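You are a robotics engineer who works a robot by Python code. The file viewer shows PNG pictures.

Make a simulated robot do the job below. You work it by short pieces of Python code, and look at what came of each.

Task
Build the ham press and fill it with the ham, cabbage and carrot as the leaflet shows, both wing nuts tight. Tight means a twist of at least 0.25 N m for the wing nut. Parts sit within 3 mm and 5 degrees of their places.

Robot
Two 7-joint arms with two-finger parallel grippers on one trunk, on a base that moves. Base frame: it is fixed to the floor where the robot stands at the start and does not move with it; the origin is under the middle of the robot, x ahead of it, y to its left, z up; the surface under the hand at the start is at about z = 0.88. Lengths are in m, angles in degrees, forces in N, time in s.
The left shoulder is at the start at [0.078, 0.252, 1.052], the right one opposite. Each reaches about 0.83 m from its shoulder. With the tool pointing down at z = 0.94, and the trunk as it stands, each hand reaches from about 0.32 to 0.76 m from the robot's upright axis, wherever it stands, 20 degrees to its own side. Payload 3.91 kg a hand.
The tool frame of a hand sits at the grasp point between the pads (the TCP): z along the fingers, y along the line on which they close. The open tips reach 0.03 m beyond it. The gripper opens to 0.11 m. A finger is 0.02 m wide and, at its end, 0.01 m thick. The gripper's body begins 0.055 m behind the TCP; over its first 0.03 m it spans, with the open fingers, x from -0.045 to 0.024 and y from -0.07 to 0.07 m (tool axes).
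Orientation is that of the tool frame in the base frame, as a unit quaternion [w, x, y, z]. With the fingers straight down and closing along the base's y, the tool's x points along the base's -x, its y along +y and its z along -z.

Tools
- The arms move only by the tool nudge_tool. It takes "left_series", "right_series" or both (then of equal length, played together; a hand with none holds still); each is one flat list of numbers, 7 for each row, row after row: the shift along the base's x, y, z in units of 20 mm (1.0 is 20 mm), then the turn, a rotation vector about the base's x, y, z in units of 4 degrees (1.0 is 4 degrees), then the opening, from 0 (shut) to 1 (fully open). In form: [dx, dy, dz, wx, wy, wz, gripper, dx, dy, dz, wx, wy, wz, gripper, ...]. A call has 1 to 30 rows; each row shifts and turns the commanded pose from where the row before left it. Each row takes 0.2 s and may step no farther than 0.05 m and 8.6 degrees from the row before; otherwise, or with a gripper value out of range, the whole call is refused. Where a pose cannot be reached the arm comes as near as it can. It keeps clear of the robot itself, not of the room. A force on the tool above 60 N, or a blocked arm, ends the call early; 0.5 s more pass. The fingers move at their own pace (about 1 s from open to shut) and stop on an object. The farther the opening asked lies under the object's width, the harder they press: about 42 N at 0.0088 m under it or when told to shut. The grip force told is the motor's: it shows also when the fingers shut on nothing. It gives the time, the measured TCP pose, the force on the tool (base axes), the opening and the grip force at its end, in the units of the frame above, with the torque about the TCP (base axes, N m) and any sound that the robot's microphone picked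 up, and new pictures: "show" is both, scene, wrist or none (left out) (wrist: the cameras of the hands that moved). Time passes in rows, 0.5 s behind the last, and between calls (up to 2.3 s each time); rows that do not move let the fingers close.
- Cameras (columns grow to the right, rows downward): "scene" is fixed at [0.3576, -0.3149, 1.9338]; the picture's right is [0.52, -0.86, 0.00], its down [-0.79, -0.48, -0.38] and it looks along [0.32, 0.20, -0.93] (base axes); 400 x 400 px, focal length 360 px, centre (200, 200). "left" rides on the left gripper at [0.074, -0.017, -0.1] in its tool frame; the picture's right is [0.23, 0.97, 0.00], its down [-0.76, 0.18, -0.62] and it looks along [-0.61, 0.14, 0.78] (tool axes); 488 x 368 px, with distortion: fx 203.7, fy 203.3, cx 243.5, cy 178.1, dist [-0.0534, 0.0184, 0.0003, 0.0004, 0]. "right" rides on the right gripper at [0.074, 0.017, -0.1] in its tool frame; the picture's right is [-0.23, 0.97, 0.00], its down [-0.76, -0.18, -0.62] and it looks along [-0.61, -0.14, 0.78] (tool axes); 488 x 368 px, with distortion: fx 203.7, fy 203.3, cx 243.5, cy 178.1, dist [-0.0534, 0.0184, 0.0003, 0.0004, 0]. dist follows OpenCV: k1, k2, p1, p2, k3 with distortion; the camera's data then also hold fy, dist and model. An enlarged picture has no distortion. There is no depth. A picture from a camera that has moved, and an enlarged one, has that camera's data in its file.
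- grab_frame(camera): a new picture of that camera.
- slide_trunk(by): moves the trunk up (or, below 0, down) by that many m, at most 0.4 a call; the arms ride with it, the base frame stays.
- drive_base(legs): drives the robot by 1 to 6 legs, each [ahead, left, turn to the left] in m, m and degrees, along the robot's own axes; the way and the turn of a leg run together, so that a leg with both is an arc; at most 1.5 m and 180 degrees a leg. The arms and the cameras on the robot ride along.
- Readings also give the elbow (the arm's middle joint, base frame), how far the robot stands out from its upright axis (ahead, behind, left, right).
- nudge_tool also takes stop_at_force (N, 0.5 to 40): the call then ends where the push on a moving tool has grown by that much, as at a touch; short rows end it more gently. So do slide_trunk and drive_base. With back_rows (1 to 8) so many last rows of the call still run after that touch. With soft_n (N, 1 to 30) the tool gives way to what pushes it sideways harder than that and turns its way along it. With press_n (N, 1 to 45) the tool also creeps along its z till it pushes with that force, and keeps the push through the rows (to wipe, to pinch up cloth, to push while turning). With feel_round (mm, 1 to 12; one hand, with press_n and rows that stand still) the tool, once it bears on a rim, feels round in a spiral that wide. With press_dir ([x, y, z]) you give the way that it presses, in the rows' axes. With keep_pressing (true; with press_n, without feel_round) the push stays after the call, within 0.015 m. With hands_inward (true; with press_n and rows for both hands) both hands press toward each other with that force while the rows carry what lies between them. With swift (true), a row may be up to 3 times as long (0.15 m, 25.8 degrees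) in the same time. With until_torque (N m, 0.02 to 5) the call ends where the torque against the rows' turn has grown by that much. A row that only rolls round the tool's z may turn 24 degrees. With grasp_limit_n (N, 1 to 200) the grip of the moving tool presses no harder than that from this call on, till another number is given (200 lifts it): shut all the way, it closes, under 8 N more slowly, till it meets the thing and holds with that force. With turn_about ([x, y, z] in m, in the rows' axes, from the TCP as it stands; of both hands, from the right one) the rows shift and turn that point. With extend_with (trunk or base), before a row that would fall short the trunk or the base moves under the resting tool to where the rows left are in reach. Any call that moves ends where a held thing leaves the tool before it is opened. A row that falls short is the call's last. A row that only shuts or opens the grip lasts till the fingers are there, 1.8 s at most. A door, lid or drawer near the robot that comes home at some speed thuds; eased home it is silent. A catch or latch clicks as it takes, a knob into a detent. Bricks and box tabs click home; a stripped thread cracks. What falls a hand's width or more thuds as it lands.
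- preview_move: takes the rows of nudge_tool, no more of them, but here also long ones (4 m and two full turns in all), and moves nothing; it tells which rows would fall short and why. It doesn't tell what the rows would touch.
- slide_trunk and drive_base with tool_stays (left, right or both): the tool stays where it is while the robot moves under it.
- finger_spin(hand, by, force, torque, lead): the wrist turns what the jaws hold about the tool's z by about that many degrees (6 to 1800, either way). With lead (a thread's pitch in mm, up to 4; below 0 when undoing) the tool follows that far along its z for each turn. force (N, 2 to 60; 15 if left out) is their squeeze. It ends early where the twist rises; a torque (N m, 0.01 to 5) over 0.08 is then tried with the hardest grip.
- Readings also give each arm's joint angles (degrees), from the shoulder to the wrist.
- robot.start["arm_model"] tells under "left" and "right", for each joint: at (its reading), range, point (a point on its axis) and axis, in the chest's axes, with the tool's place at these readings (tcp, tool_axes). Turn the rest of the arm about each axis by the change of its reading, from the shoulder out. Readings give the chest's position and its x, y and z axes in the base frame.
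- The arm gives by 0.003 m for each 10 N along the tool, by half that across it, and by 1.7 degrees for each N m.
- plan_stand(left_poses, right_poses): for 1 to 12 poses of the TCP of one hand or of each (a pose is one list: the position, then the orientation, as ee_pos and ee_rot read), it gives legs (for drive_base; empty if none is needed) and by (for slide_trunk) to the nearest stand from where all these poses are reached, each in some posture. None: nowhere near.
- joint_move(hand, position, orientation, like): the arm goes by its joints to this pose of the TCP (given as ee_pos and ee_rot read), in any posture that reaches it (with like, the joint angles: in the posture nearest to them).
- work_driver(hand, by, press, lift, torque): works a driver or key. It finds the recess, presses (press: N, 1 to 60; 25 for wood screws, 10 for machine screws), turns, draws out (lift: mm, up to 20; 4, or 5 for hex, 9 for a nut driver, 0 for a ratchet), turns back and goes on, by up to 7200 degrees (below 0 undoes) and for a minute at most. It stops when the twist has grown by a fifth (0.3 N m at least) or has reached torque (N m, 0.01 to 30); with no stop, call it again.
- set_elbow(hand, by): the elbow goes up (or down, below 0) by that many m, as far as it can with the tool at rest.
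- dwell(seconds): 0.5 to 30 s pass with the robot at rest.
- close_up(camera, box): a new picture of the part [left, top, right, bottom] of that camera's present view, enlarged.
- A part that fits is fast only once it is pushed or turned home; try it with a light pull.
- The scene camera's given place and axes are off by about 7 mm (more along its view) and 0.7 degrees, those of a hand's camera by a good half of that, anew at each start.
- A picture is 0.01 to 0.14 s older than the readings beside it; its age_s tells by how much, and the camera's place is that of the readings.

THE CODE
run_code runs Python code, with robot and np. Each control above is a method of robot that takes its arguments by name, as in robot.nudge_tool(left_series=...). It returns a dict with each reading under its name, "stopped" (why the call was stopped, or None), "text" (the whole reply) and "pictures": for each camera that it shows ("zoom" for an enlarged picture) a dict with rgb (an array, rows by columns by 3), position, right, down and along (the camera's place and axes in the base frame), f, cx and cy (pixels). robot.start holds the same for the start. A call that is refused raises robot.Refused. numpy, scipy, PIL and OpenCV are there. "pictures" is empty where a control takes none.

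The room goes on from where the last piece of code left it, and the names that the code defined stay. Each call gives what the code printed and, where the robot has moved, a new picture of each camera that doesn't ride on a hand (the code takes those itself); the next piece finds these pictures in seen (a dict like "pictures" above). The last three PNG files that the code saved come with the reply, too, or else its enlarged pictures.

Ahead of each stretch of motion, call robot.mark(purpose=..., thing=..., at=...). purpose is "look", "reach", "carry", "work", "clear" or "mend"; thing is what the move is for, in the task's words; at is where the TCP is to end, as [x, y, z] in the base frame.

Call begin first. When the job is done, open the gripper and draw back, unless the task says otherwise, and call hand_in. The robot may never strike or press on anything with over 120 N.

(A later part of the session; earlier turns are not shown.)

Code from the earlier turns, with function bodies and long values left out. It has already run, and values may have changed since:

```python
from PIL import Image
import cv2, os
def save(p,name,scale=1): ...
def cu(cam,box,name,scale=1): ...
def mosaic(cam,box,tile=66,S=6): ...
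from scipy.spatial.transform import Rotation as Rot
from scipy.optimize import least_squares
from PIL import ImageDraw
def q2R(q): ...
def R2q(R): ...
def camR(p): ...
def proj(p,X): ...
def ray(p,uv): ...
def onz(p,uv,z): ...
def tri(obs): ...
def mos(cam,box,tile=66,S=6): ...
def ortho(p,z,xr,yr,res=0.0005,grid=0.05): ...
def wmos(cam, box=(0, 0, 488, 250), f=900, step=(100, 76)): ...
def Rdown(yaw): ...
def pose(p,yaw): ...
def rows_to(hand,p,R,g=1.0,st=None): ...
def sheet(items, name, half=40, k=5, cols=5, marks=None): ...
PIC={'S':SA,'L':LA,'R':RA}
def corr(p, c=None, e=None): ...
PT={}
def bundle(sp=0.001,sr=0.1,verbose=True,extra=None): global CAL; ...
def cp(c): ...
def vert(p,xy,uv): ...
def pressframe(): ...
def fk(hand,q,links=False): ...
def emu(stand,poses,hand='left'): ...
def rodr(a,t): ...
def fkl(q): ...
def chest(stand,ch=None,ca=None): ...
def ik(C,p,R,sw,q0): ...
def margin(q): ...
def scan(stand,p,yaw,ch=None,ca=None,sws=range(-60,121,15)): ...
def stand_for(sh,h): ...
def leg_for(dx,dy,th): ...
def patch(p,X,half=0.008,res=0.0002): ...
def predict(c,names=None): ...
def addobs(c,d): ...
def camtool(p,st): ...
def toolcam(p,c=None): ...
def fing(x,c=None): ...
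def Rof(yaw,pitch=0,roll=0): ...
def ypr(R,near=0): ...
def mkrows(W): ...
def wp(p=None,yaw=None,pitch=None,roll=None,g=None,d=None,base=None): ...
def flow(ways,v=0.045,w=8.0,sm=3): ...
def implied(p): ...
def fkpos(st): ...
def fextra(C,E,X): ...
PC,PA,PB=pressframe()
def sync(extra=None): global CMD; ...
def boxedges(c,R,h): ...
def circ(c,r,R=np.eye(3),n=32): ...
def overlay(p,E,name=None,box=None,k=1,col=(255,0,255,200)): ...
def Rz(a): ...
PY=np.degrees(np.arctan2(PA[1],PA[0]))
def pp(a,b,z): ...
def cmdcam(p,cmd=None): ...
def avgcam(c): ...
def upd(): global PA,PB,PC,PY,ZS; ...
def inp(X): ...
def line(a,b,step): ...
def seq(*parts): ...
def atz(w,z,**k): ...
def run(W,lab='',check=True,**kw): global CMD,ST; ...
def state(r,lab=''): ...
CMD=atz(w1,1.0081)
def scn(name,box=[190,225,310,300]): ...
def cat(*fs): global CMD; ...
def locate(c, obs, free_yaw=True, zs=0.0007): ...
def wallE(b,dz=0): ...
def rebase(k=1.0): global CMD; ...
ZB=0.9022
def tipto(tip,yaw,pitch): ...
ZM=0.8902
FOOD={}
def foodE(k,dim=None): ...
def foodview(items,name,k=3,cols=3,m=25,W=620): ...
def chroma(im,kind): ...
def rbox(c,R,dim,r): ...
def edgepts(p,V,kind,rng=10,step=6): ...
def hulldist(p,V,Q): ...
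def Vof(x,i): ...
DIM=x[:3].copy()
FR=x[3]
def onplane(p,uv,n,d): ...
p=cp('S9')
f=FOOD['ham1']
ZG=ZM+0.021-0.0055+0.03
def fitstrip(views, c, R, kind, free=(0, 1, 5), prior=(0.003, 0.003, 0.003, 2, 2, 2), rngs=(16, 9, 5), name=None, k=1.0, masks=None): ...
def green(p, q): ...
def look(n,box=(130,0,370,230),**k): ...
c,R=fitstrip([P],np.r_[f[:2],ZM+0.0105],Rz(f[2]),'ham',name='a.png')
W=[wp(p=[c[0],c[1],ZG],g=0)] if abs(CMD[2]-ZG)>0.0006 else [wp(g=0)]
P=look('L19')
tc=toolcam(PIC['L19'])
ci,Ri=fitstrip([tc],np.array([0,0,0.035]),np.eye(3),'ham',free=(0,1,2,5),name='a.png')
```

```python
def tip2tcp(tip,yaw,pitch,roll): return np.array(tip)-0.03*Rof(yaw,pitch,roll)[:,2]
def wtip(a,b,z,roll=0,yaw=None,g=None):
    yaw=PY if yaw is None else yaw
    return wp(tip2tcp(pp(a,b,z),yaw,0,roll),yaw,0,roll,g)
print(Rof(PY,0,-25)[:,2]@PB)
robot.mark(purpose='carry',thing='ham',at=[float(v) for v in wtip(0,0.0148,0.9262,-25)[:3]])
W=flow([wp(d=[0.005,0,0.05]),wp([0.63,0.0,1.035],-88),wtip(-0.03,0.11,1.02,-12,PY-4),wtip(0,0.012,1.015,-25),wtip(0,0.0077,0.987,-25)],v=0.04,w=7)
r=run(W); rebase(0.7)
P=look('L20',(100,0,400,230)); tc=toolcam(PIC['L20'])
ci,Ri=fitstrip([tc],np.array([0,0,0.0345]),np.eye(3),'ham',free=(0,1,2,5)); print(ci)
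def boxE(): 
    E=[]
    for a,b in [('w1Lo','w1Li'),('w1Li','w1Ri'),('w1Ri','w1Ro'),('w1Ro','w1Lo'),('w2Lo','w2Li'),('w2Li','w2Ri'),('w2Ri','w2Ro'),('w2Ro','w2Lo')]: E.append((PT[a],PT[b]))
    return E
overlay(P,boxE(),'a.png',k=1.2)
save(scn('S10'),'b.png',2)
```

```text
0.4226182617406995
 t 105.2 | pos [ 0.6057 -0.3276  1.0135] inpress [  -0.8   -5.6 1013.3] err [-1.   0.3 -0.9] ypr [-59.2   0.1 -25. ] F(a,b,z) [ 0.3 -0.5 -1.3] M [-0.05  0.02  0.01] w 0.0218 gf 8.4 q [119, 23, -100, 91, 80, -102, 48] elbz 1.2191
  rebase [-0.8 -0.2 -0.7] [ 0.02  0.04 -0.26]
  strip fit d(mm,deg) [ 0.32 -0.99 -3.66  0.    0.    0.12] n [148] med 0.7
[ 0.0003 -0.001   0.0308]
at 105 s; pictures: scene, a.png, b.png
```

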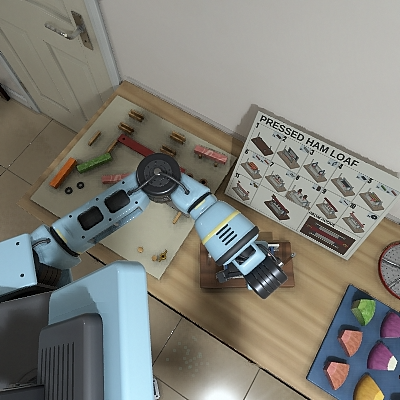

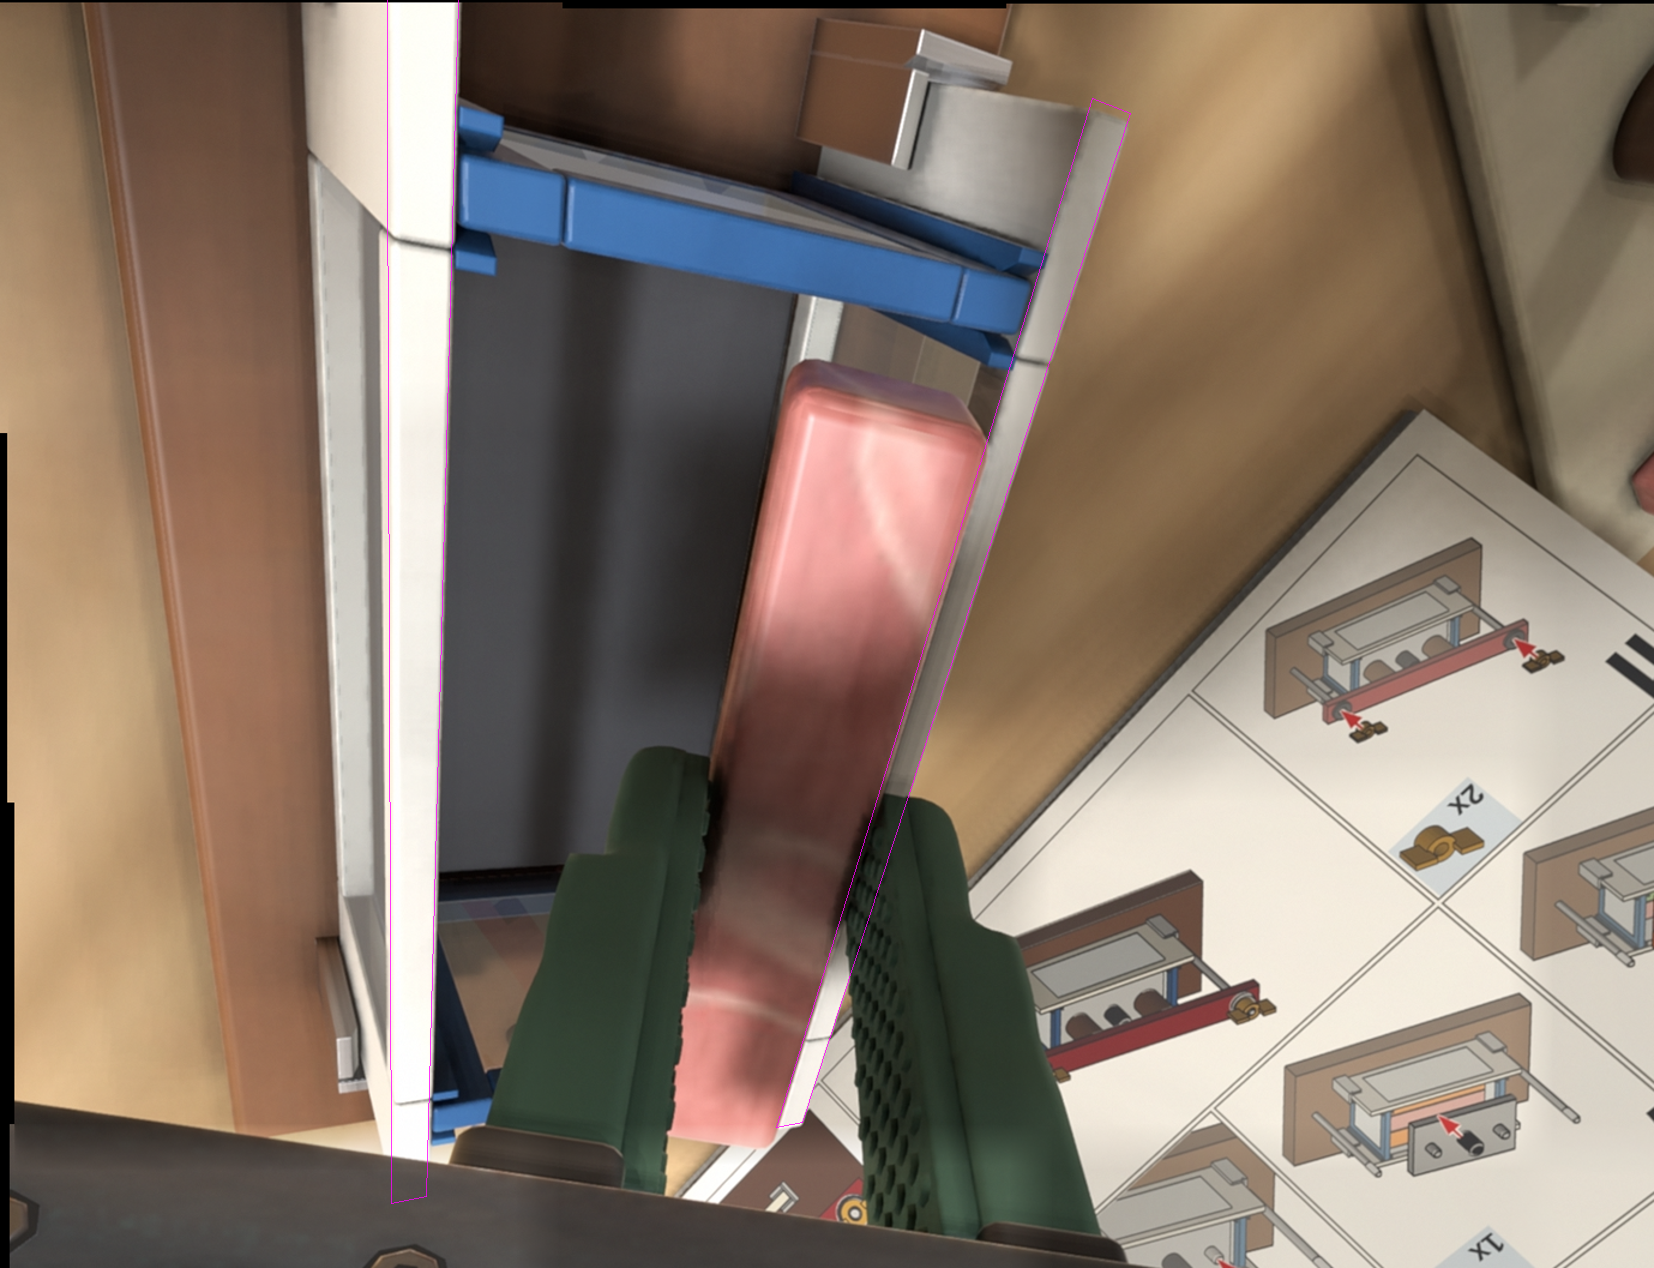

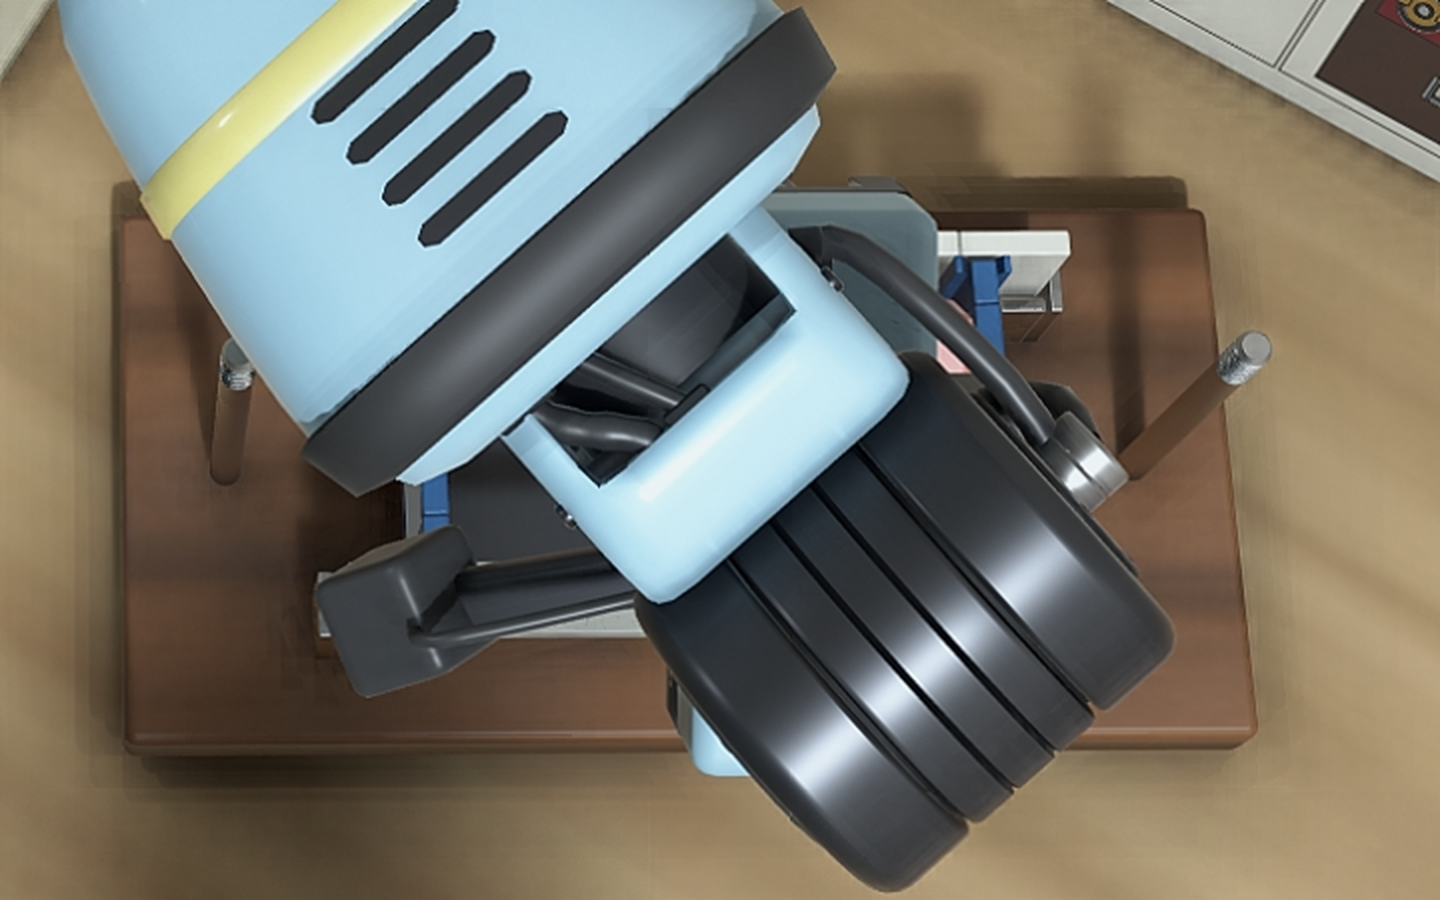

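```python
def side_by_side(ims,name):
    out=Image.new('RGB',(sum(i.width for i in ims),max(i.height for i in ims)));x=0
    for i in ims: out.paste(i,(x,0));x+=i.width
    out.save(name)
ims=[]
for n in('L19','L20'):
    tc=toolcam(PIC[n]); u=proj(tc,[0,0,0.03])[0]
    ims.append(overlay(tc,boxedges([0,0,0.0345],np.eye(3),[0.056,0.011,0.011]),box=(u[0]-160,u[1]-420,u[0]+220,u[1]+300),k=1.7,col=(0,255,255,150)))
side_by_side(ims,'a.png')
o=predict('L20',['r2a','r2b','r1a','r1b','r2c','s1n','w1Lo']); print(o)
sheet([(PIC['L20'],uv,n) for n,uv in o.items()],'b.png',half=30,k=6,cols=4)
```

```text
{'r2a': array([399.1161,  96.9206]), 'r2b': array([393.4532, 214.7902]), 'r1a': array([862.6464, 206.106 ]), 'r1b': array([835.4854, 294.2565]), 'r2c': array([368.4862, 910.0522]), 's1n': array([758.6987,  94.6548]), 'w1Lo': array([942.1655,  94.4817])}
at 105 s; pictures: a.png, b.png
```

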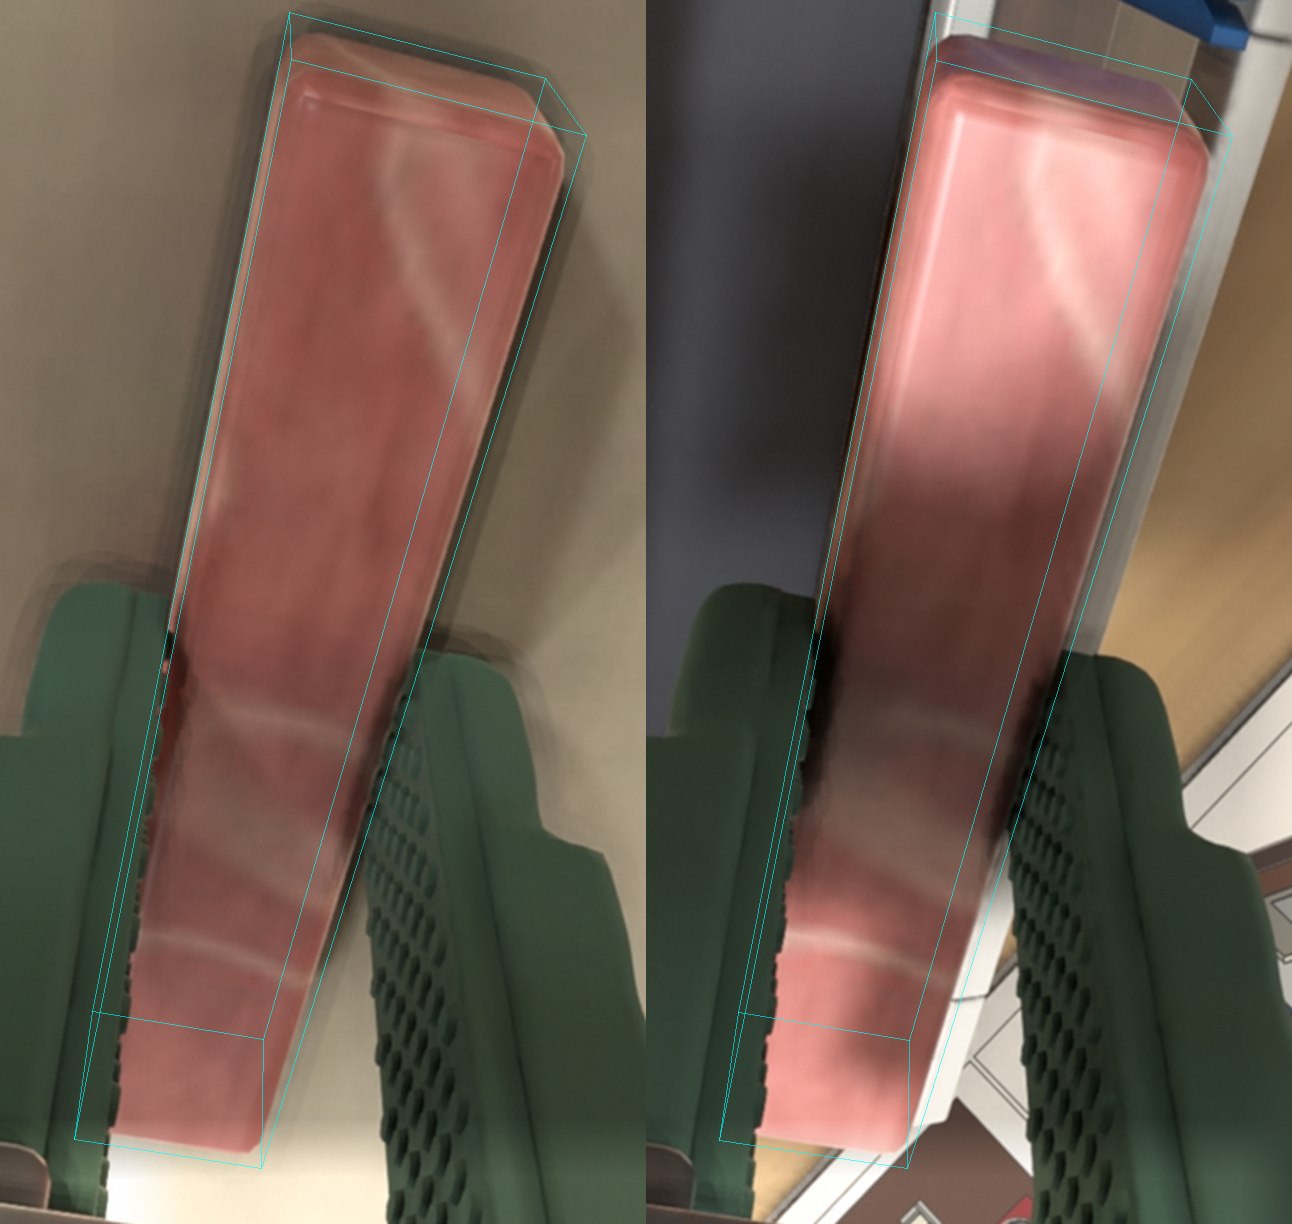

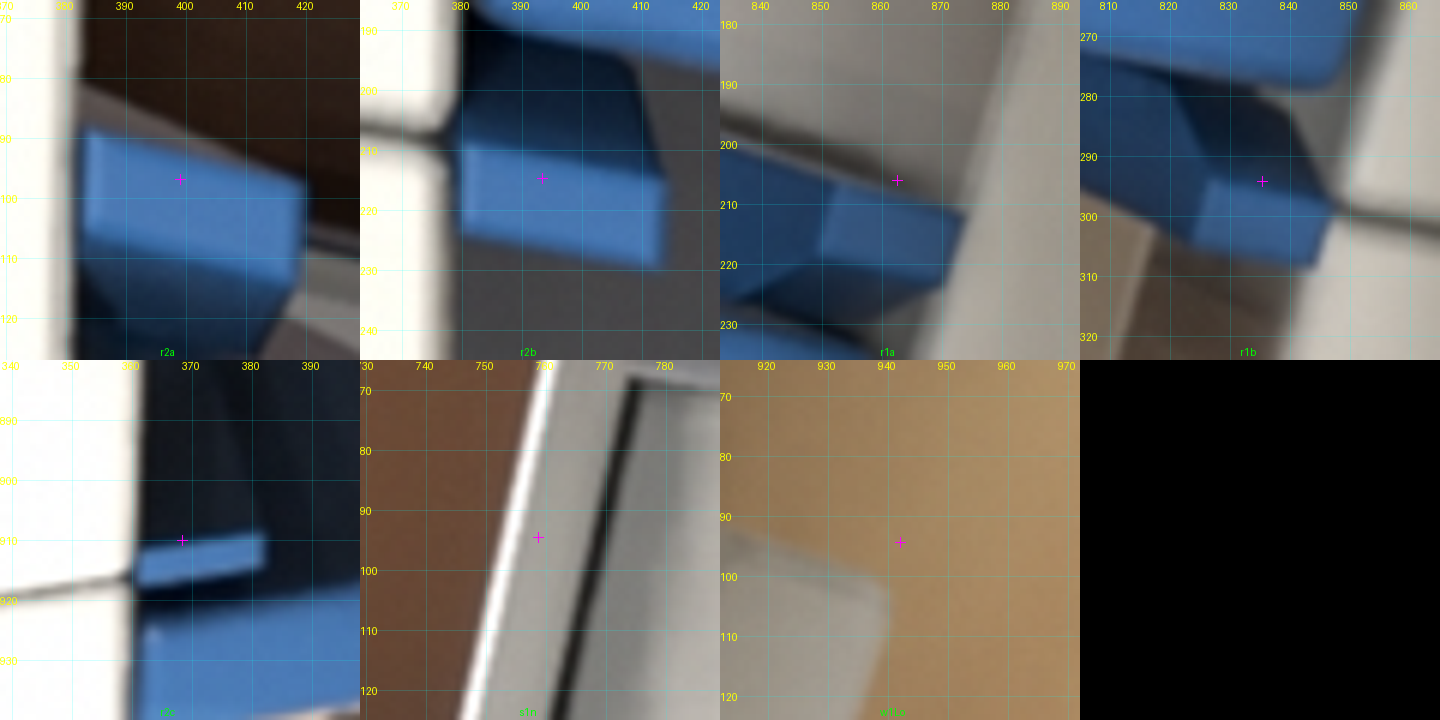

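```python
m=locate('L20',dict(r2a=(400.7,101.3),r2b=(396.7,219),r1a=(861.2,215),r1b=(835.3,301.3),r2c=(371.5,913.3)))
print('cmd',inp(CMD[:3]))
CMD[:3]=m[:3]
w1=wtip(0,0.0135,0.937,-25); w2=wtip(0,0.0148,0.9266,-25)
r=run(seq((w1,0.005),(w2,0.002)),stop_at_force=3)
P=look('L21',(100,0,400,230)); overlay(P,boxE(),'a.png',k=1.2)
```

```text
located [  -0.6   -5.7 1013.6] [  0.19   0.14 -25.13] res [ 1.3  2.2 -0.7  1.3  1.3 -2.6  0.1 -1.5 -3.1 -0.7]
cmd [  -0.2   -5.5 1013.7]
 t 108.8 | pos [ 0.6139 -0.3233  0.9538] inpress [ -0.1   3.1 953.7] err [ 0.8  0.6 -0.1] ypr [-59.3   0.2 -25. ] F(a,b,z) [-0.5 -0.8 -1.1] M [ 0.02 -0.01  0.01] w 0.0218 gf 8.1 q [114, 23, -103, 89, 76, -97, 49] elbz 1.1875
at 109 s; pictures: scene, a.png
```

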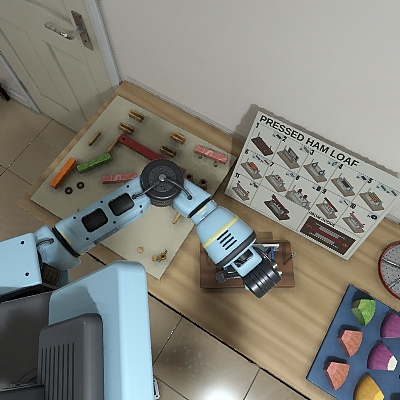

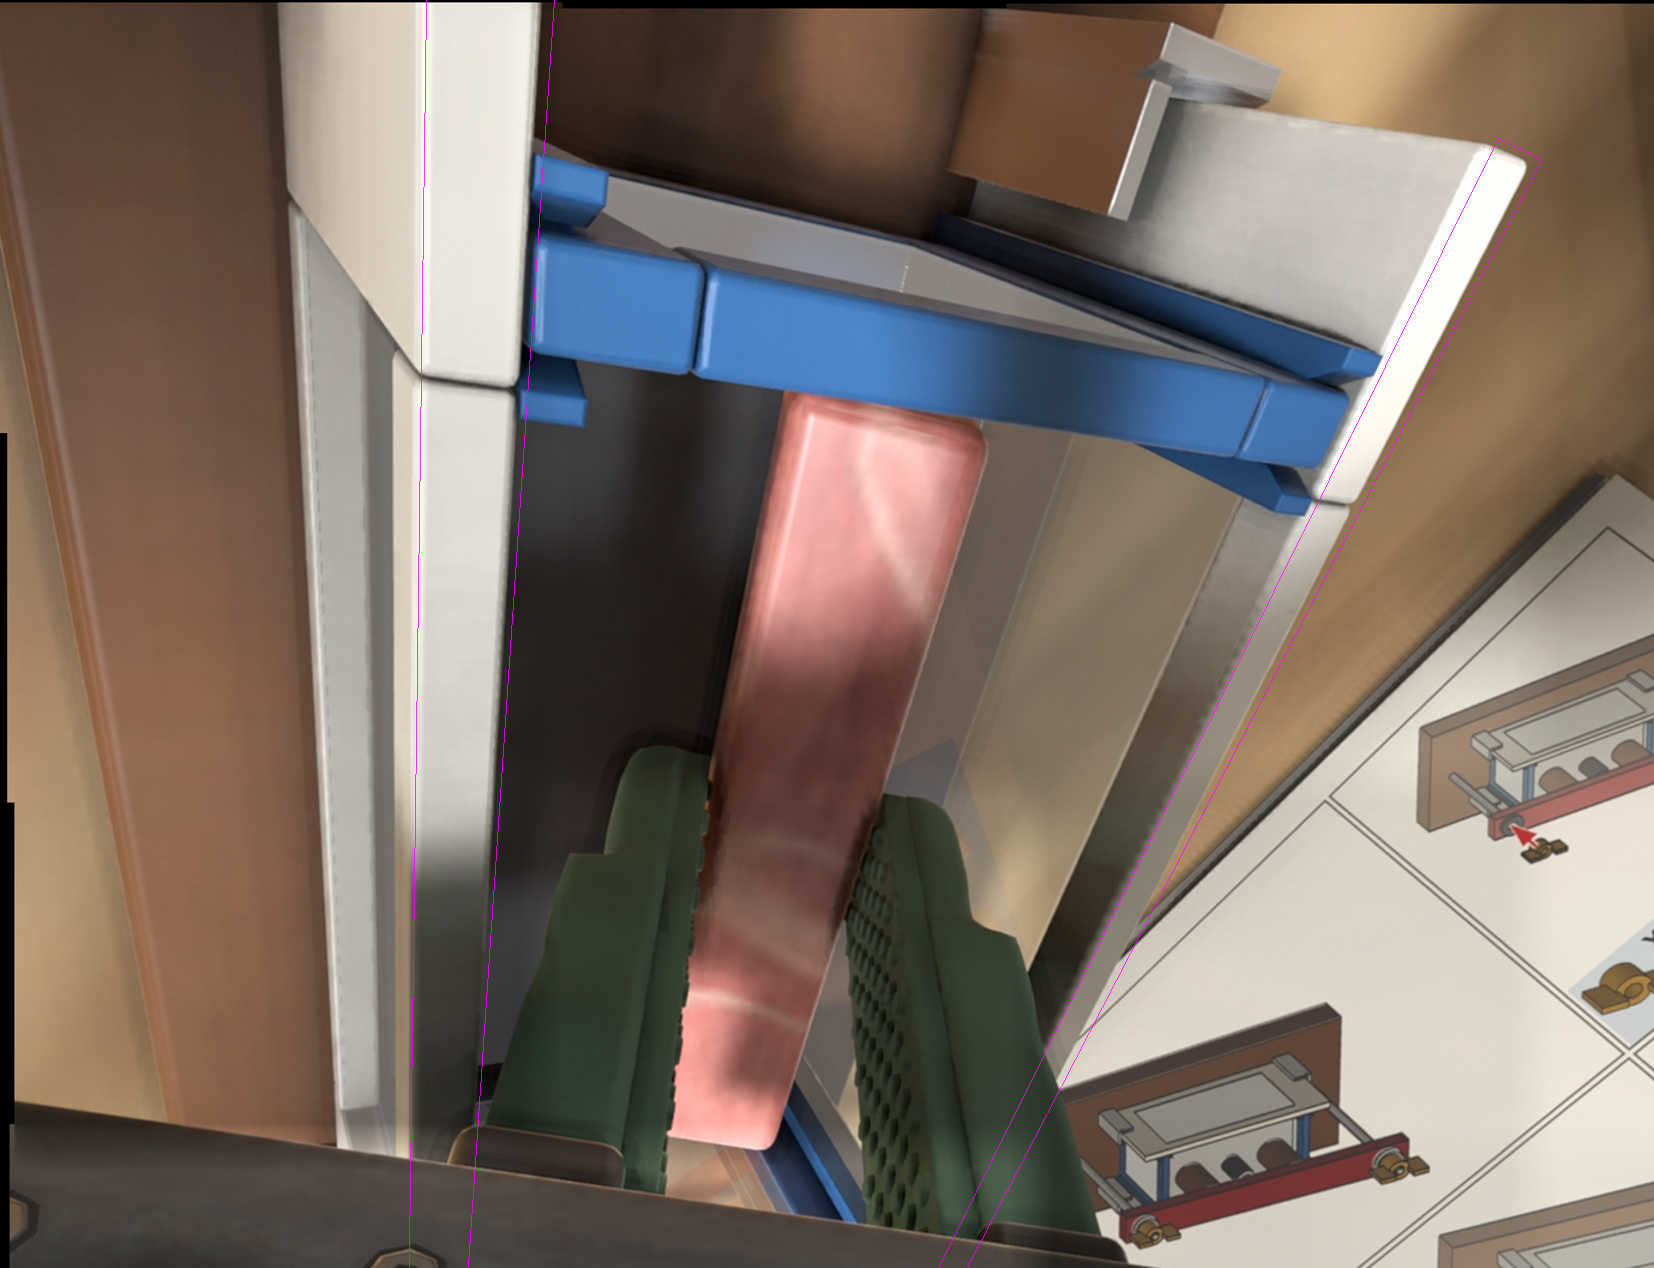

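```python
robot.mark(purpose='clear',thing='ham',at=[float(v) for v in wtip(0,0.0,0.985,-25)[:3]])
r=run([wp(g=0.216)])
r=run(flow([wp(d=-0.0025*PB+[0,0,0.014]),wp(d=-0.012*PB+[0,0,0.055])],v=0.012,sm=2),stop_at_force=None) if False else run(flow([wp(d=-0.0025*PB+[0,0,0.014]),wp(d=-0.012*PB+[0,0,0.055])],v=0.012,sm=2))
P=look('L22',(100,0,400,230))
ZL=ZB+0.003
overlay(P,boxE()+[(a,b,(0,255,255,200)) for a,b in boxedges(pp(0,0.023,ZL+0.011),Rz(PY),[0.056,0.011,0.011])],'a.png',k=1.2)
```

```text
t 109.3 | pos [ 0.613  -0.3253  0.9543] inpress [  0.7   1.9 954. ] err [ 0.2 -0.7  0.2] ypr [-59.3   0.1 -24.9] F(a,b,z) [ 0.1 -1.2 -0.9] M [-0.12 -0.01 -0.04] w 0.0263 gf 0.1 q [114, 23, -103, 89, 76, -97, 49] elbz 1.1906
 t 111.4 | pos [ 0.6042 -0.33    1.0091] inpress [  -0.5   -9.2 1008.3] err [ 0.3  0.8 -0.5] ypr [-59.3   0.1 -24.9] F(a,b,z) [-0.1 -0.3  0.3] M [-0.    0.01  0.03] w 0.0289 gf 0.1 q [118, 23, -100, 91, 80, -102, 48] elbz 1.2191
at 111 s; pictures: scene, a.png
```

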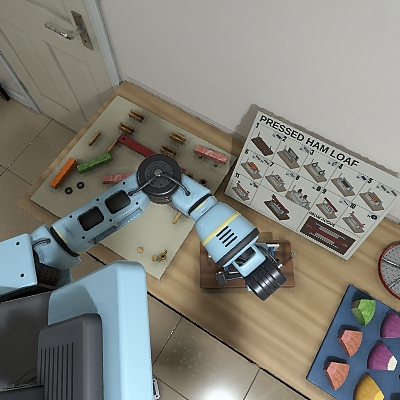

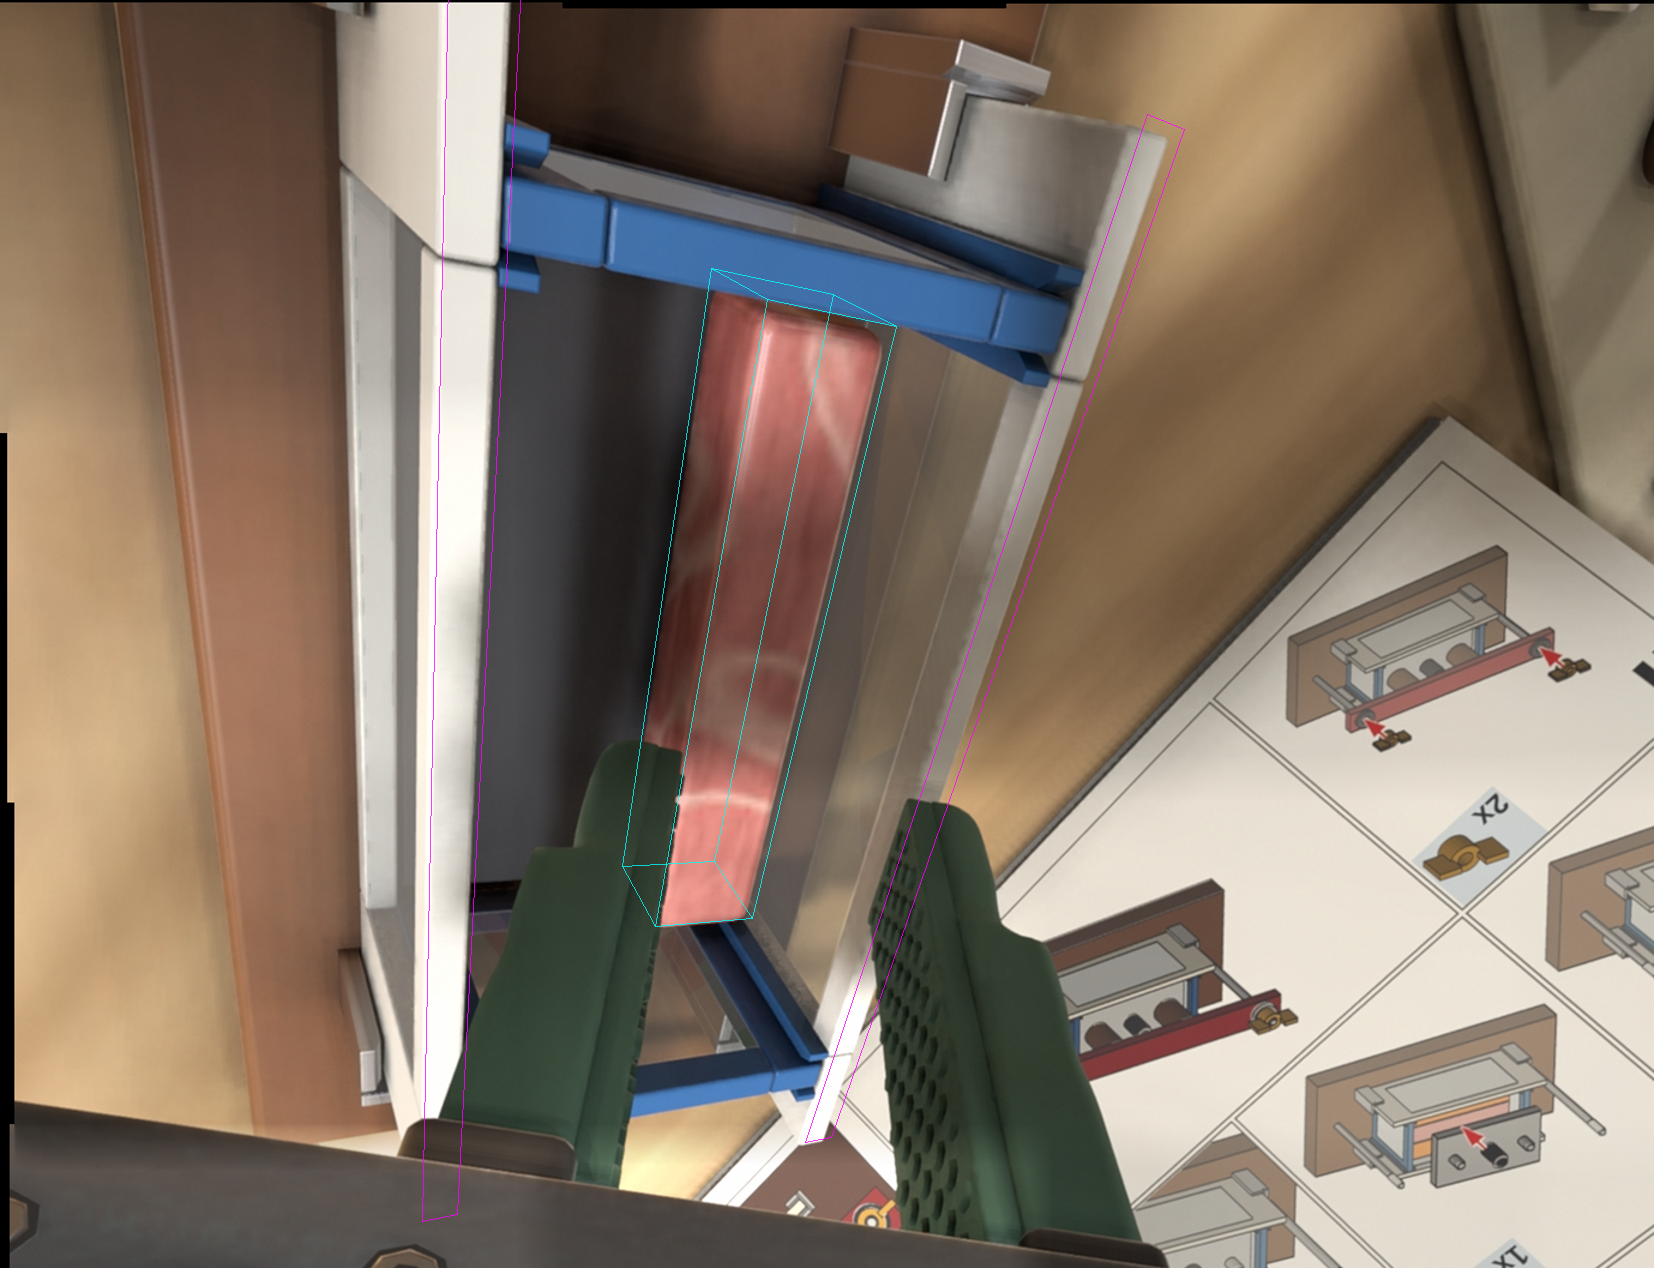

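```python
def reach_strip(k,via,yaw=None,g=0.33,off=0.0):
    f=FOOD[k]; yaw=f[2] if yaw is None else yaw
    p=np.r_[f[:2]+off*np.array([np.cos(np.radians(yaw)),np.sin(np.radians(yaw))]),ZG]
    W=cat(lambda:flow(via+[wp([p[0],p[1],0.985],yaw,0,0,g=g),wp([p[0],p[1],0.955],yaw,0,0,g=g)]))
    W=W[:-1]+[wp([p[0],p[1],z],yaw,0,0,g=g) for z in (0.948,0.940,ZG+0.001)]
    r=run(W); rebase(0.8); return p
robot.mark(purpose='reach',thing='second ham',at=[FOOD['ham2'][0],FOOD['ham2'][1],ZG])
p=reach_strip('ham2',[wtip(0,0.006,1.02,-18,g=0.3),wtip(-0.04,0.11,1.02,-5,g=0.33),wp([0.66,0.08,1.02],-55,0,0,0.33)])
P=look('L23'); f=FOOD['ham2']
c,R=fitstrip([P],np.r_[f[:2],ZM+0.0105],Rz(f[2]),'ham',name='a.png'); print(c,CMD)
S=scn('S11'); overlay(S,boxE()+[(a,b,(0,255,255,200)) for a,b in boxedges(pp(0,0.023,ZL+0.011),Rz(PY),[0.056,0.011,0.011])],'b.png',box=(130,80,600,350),k=3.5)
```

```text
t 115.5 | pos [0.6521 0.1522 0.9375] inpress [-388.8  279.6  937.7] err [2.7 0.2 1. ] ypr [-53.8   0.   -0.3] F(a,b,z) [-0.4  0.3 -0.4] M [-0.02 -0.02 -0.01] w 0.0359 gf 0.2 q [114, 112, -104, 121, 83, -81, -3] elbz 1.1747
  rebase [2.4 0.3 1. ] [-0.05 -0.04 -0.21]
  strip fit d(mm,deg) [-0.16 -0.44  0.    0.    0.    0.09] n [241] med 0.74
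[0.6487 0.1518 0.9007] [  0.6511   0.1522   0.9375 -53.7424   0.       0.       0.33  ]
at 116 s; pictures: scene, a.png, b.png
```

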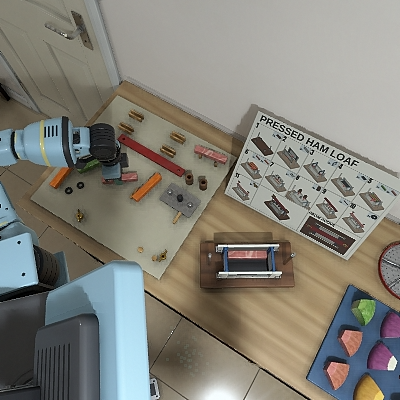

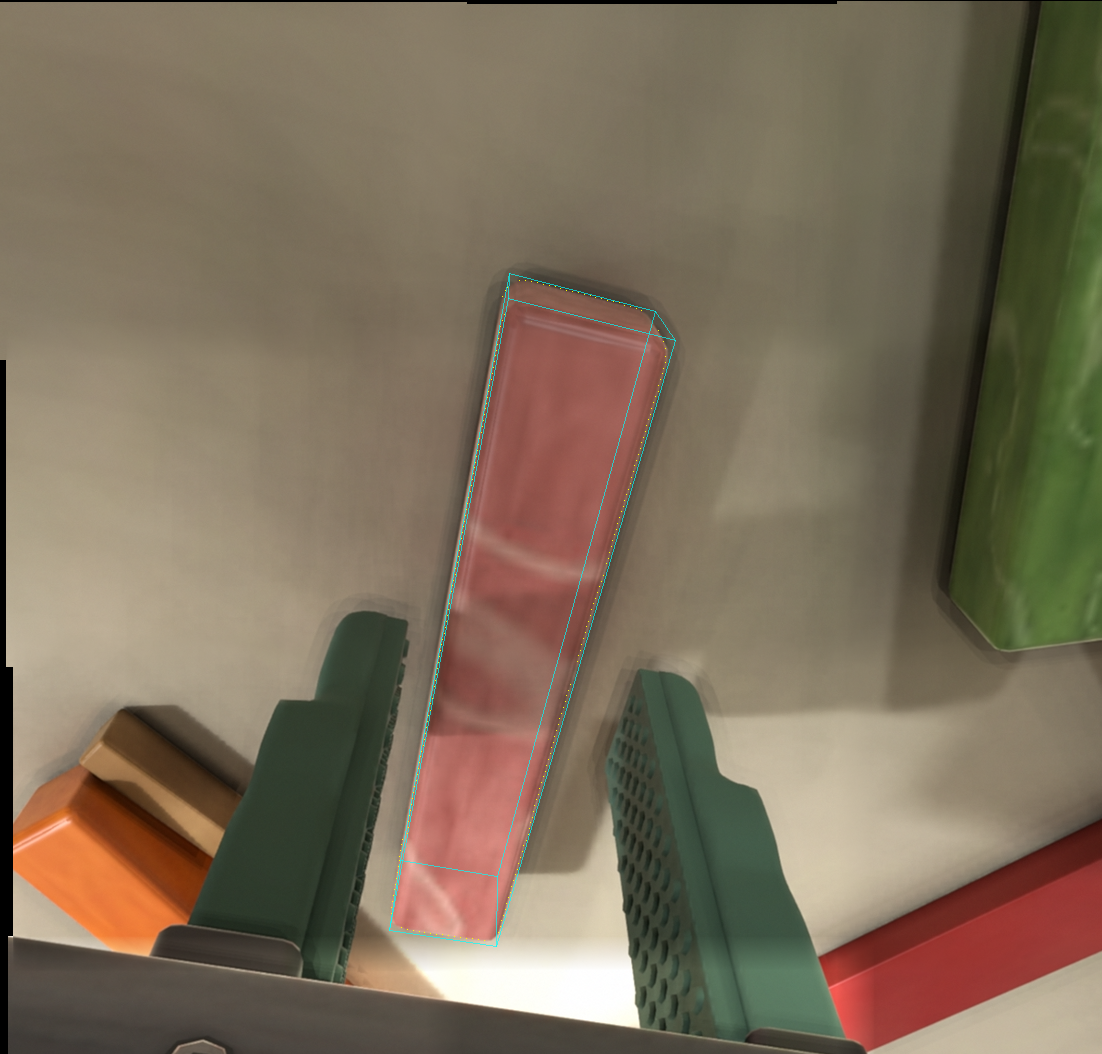

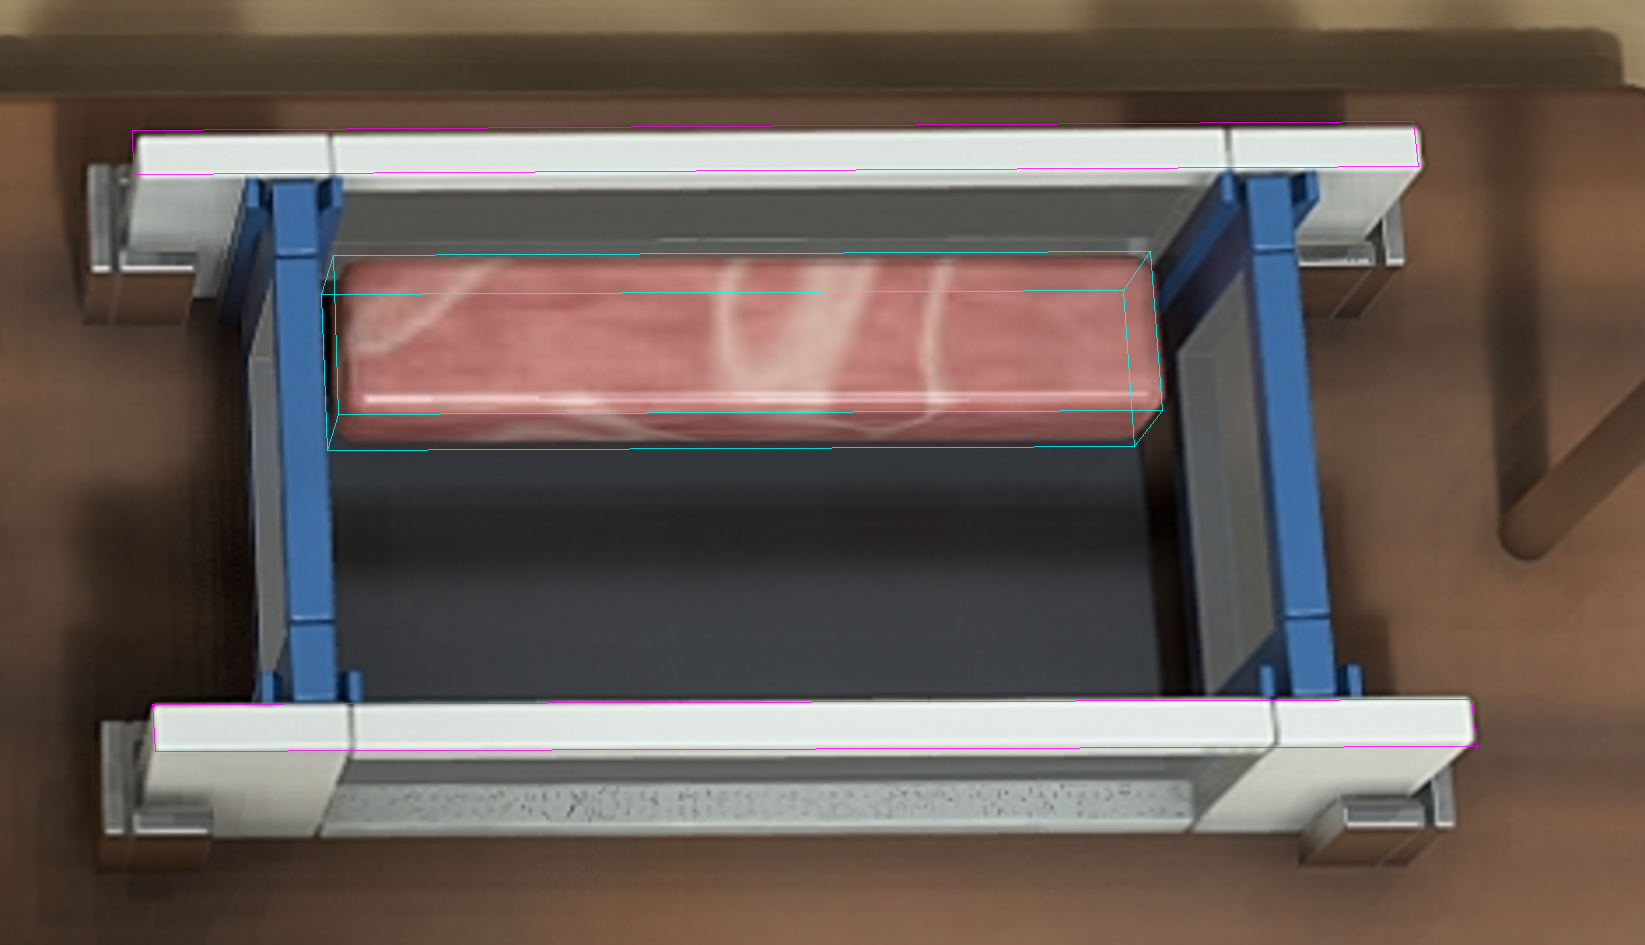

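```python
def track(ref,cur,uv,h=12,s=10):
    g=lambda p:cv2.cvtColor(np.asarray(p['rgb']),cv2.COLOR_RGB2GRAY).astype(np.float32)
    off=np.array([cur['cx']-ref['cx'],cur['cy']-ref['cy']]); u,v=np.round(uv).astype(int); u2,v2=np.round(np.array([u,v])+off).astype(int)
    K=4; T=cv2.resize(g(ref)[v-h:v+h,u-h:u+h],None,fx=K,fy=K,interpolation=cv2.INTER_CUBIC); I=cv2.resize(g(cur)[v2-h-s:v2+h+s,u2-h-s:u2+h+s],None,fx=K,fy=K,interpolation=cv2.INTER_CUBIC)
    M=cv2.matchTemplate(I,T,cv2.TM_CCOEFF_NORMED); _,mx,_,loc=cv2.minMaxLoc(M)
    return np.array(loc)/K-s,mx
def boardcheck(cur):
    ref=cp('S6')
    for n,uv in dict(rod1=(119,178),rod2=(626,175),s1=(160,155),s3=(527,153),s2=(164,315),s4=(542,313),cornerNL=(68,370),cornerNR=(622,368),cornerFR=(598,110),w1L=(172,122),w1R=(530,121),w2L=(178,287),w2R=(546,286)).items():
        d,mx=track(ref,cur,uv,h=8 if n[0] in 'sw' else 12); print(n,np.round(d*0.46*[1,-1],2).tolist(),'%.2f'%mx,end=' | ')
    print()
boardcheck(S)
cA,RA_=fitstrip([S],pp(0.0008,0.023,ZL+0.0105),Rz(PY),'ham',rngs=(8,6,5)); print('hamA',inp(cA))
w=wp([c[0],c[1],ZG],-53.7,g=0.3)
r=run([w]); r=run([wp(g=0)],grasp_limit_n=10)
P=look('L24'); tc=toolcam(PIC['L24'])
ci,Ri=fitstrip([tc],np.array([0,0,0.035]),np.eye(3),'ham',free=(0,1,2,5),name='a.png'); print(ci)
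```

```text
rod1 [0.0, -0.0] 1.00 | rod2 [0.0, -0.0] 1.00 | s1 [0.0, -0.0] 0.96 | s3 [0.0, -0.0] 0.90 | s2 [0.0, -0.0] 1.00 | s4 [-0.12, 0.12] 0.92 | cornerNL [0.0, -0.0] 1.00 | cornerNR [0.0, -0.0] 1.00 | cornerFR [0.0, -0.0] 1.00 | w1L [0.8, -0.69] 1.00 | w1R [0.8, -0.46] 1.00 | w2L [-0.12, 0.12] 1.00 | w2R [-0.23, 0.46] 1.00 | 
  strip fit d(mm,deg) [-0.68  0.26  0.    0.    0.   -0.39] n [70] med 0.61
hamA [  0.1  23.3 915.7]
 t 116.3 | pos [0.6483 0.1505 0.9353] inpress [-389.1  276.2  935.7] err [ 0.  -1.1  0. ] ypr [-54.   -0.1   0.2] F(a,b,z) [ 0.1  0.1 -1. ] M [ 0.01 -0.03 -0.03] w 0.0328 gf 0.1 q [114, 112, -104, 121, 84, -81, -3] elbz 1.1747
 t 117.7 | pos [0.6482 0.1506 0.9353] inpress [-389.4  276.3  935.7] err [-0.1 -0.8 -0. ] ypr [-54.   -0.1   0.2] F(a,b,z) [-0.1 -0.   0.3] M [-0.02 -0.03  0.03] w 0.0215 gf 11.2 q [114, 112, -104, 121, 84, -81, -3] elbz 1.1747
  strip fit d(mm,deg) [ 0.16  0.35  3.25  0.    0.   -0.14] n [178] med 0.31
[0.0002 0.0003 0.0382]
at 118 s; pictures: scene, a.png
```

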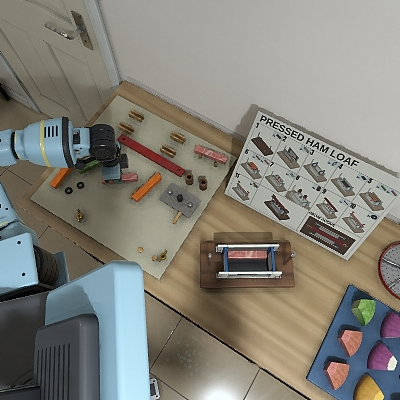

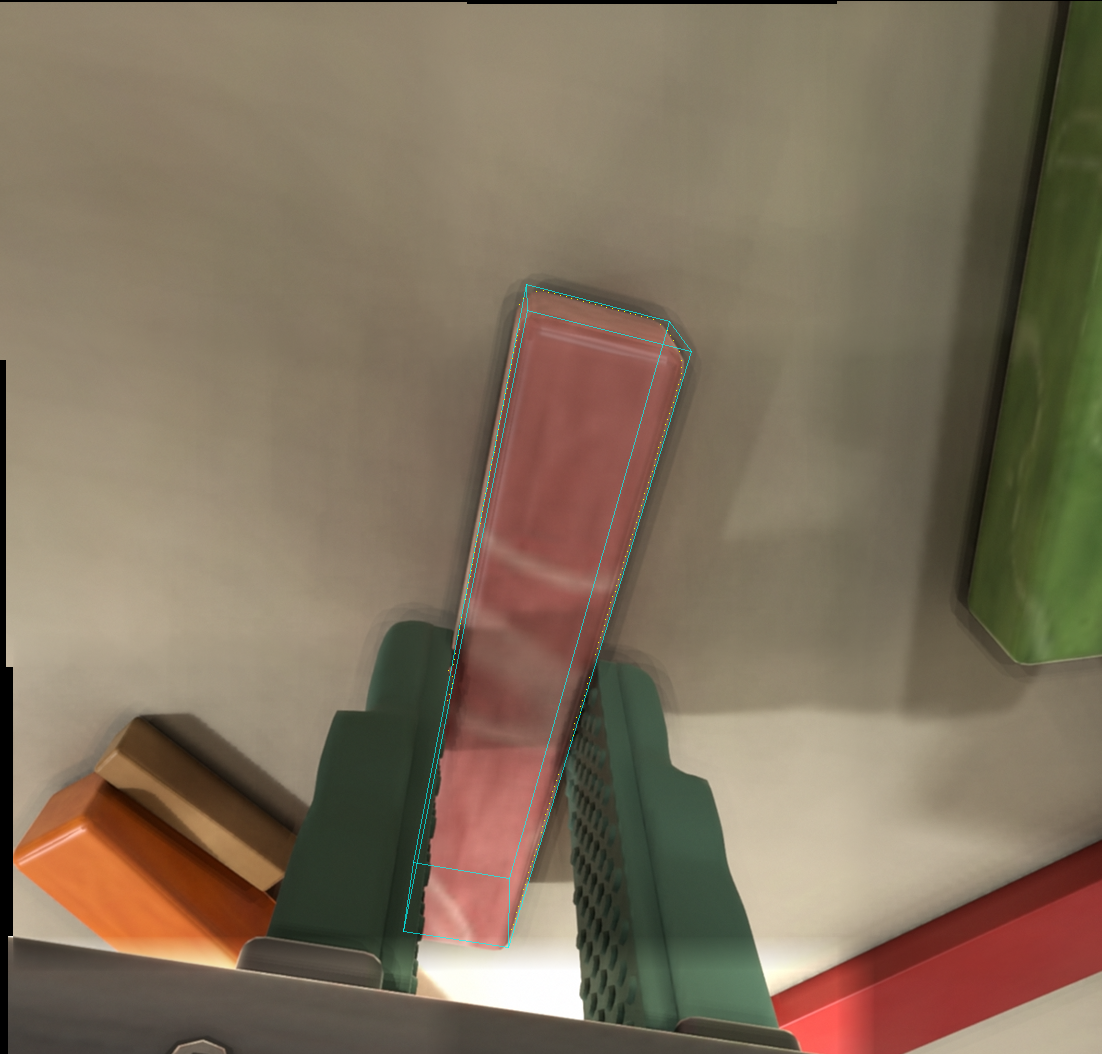

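```python
robot.mark(purpose='carry',thing='second ham',at=[float(v) for v in wtip(0,-0.015,0.9268,24.5)[:3]])
W=flow([wp(d=[0.003,0,0.05]),wp([0.66,0.02,1.035],-57),wtip(-0.03,0.10,1.02,12),wtip(0,-0.003,1.015,24.5),wtip(0.0004,-0.0078,0.988,24.5)],v=0.04,w=7)
r=run(W); rebase(0.7)
P=look('L25',(100,0,400,230)); 
overlay(P,boxE(),'a.png',k=1.2)
o=predict('L25',['r2a','r2b','r1a','r1b','r2c','r1c']); print(o)
sheet([(PIC['L25'],uv,n) for n,uv in o.items()],'b.png',half=30,k=6,cols=3)
overlay(scn('S12'),boxedges(CMD[:3]+Rof(*CMD[3:6])@[0.0004,0,0.0354],Rof(*CMD[3:6]),[0.056,0.011,0.011]),'c.png',box=(130,80,600,350),k=3)
```

```text
t 121.7 | pos [ 0.6141 -0.3239  1.0142] inpress [  -0.     2.8 1013.9] err [-1.8 -0.6 -1.4] ypr [-59.3   0.   24.5] F(a,b,z) [-0.1  0.1  0.2] M [-0.01 -0.   -0.01] w 0.0216 gf 11.3 q [110, 39, -87, 84, 110, -81, 25] elbz 1.181
  rebase [-1.3 -1.1 -1.2] [-0.14  0.05 -0.14]
{'r2a': array([669.1001, 155.7148]), 'r2b': array([650.5108, 247.9964]), 'r1a': array([1143.8756,  284.3453]), 'r1b': array([1096.419,  381.496]), 'r2c': array([539.9135, 845.4914]), 'r1c': array([811.4196, 973.1099])}
at 122 s; pictures: scene, a.png, b.png, c.png
```

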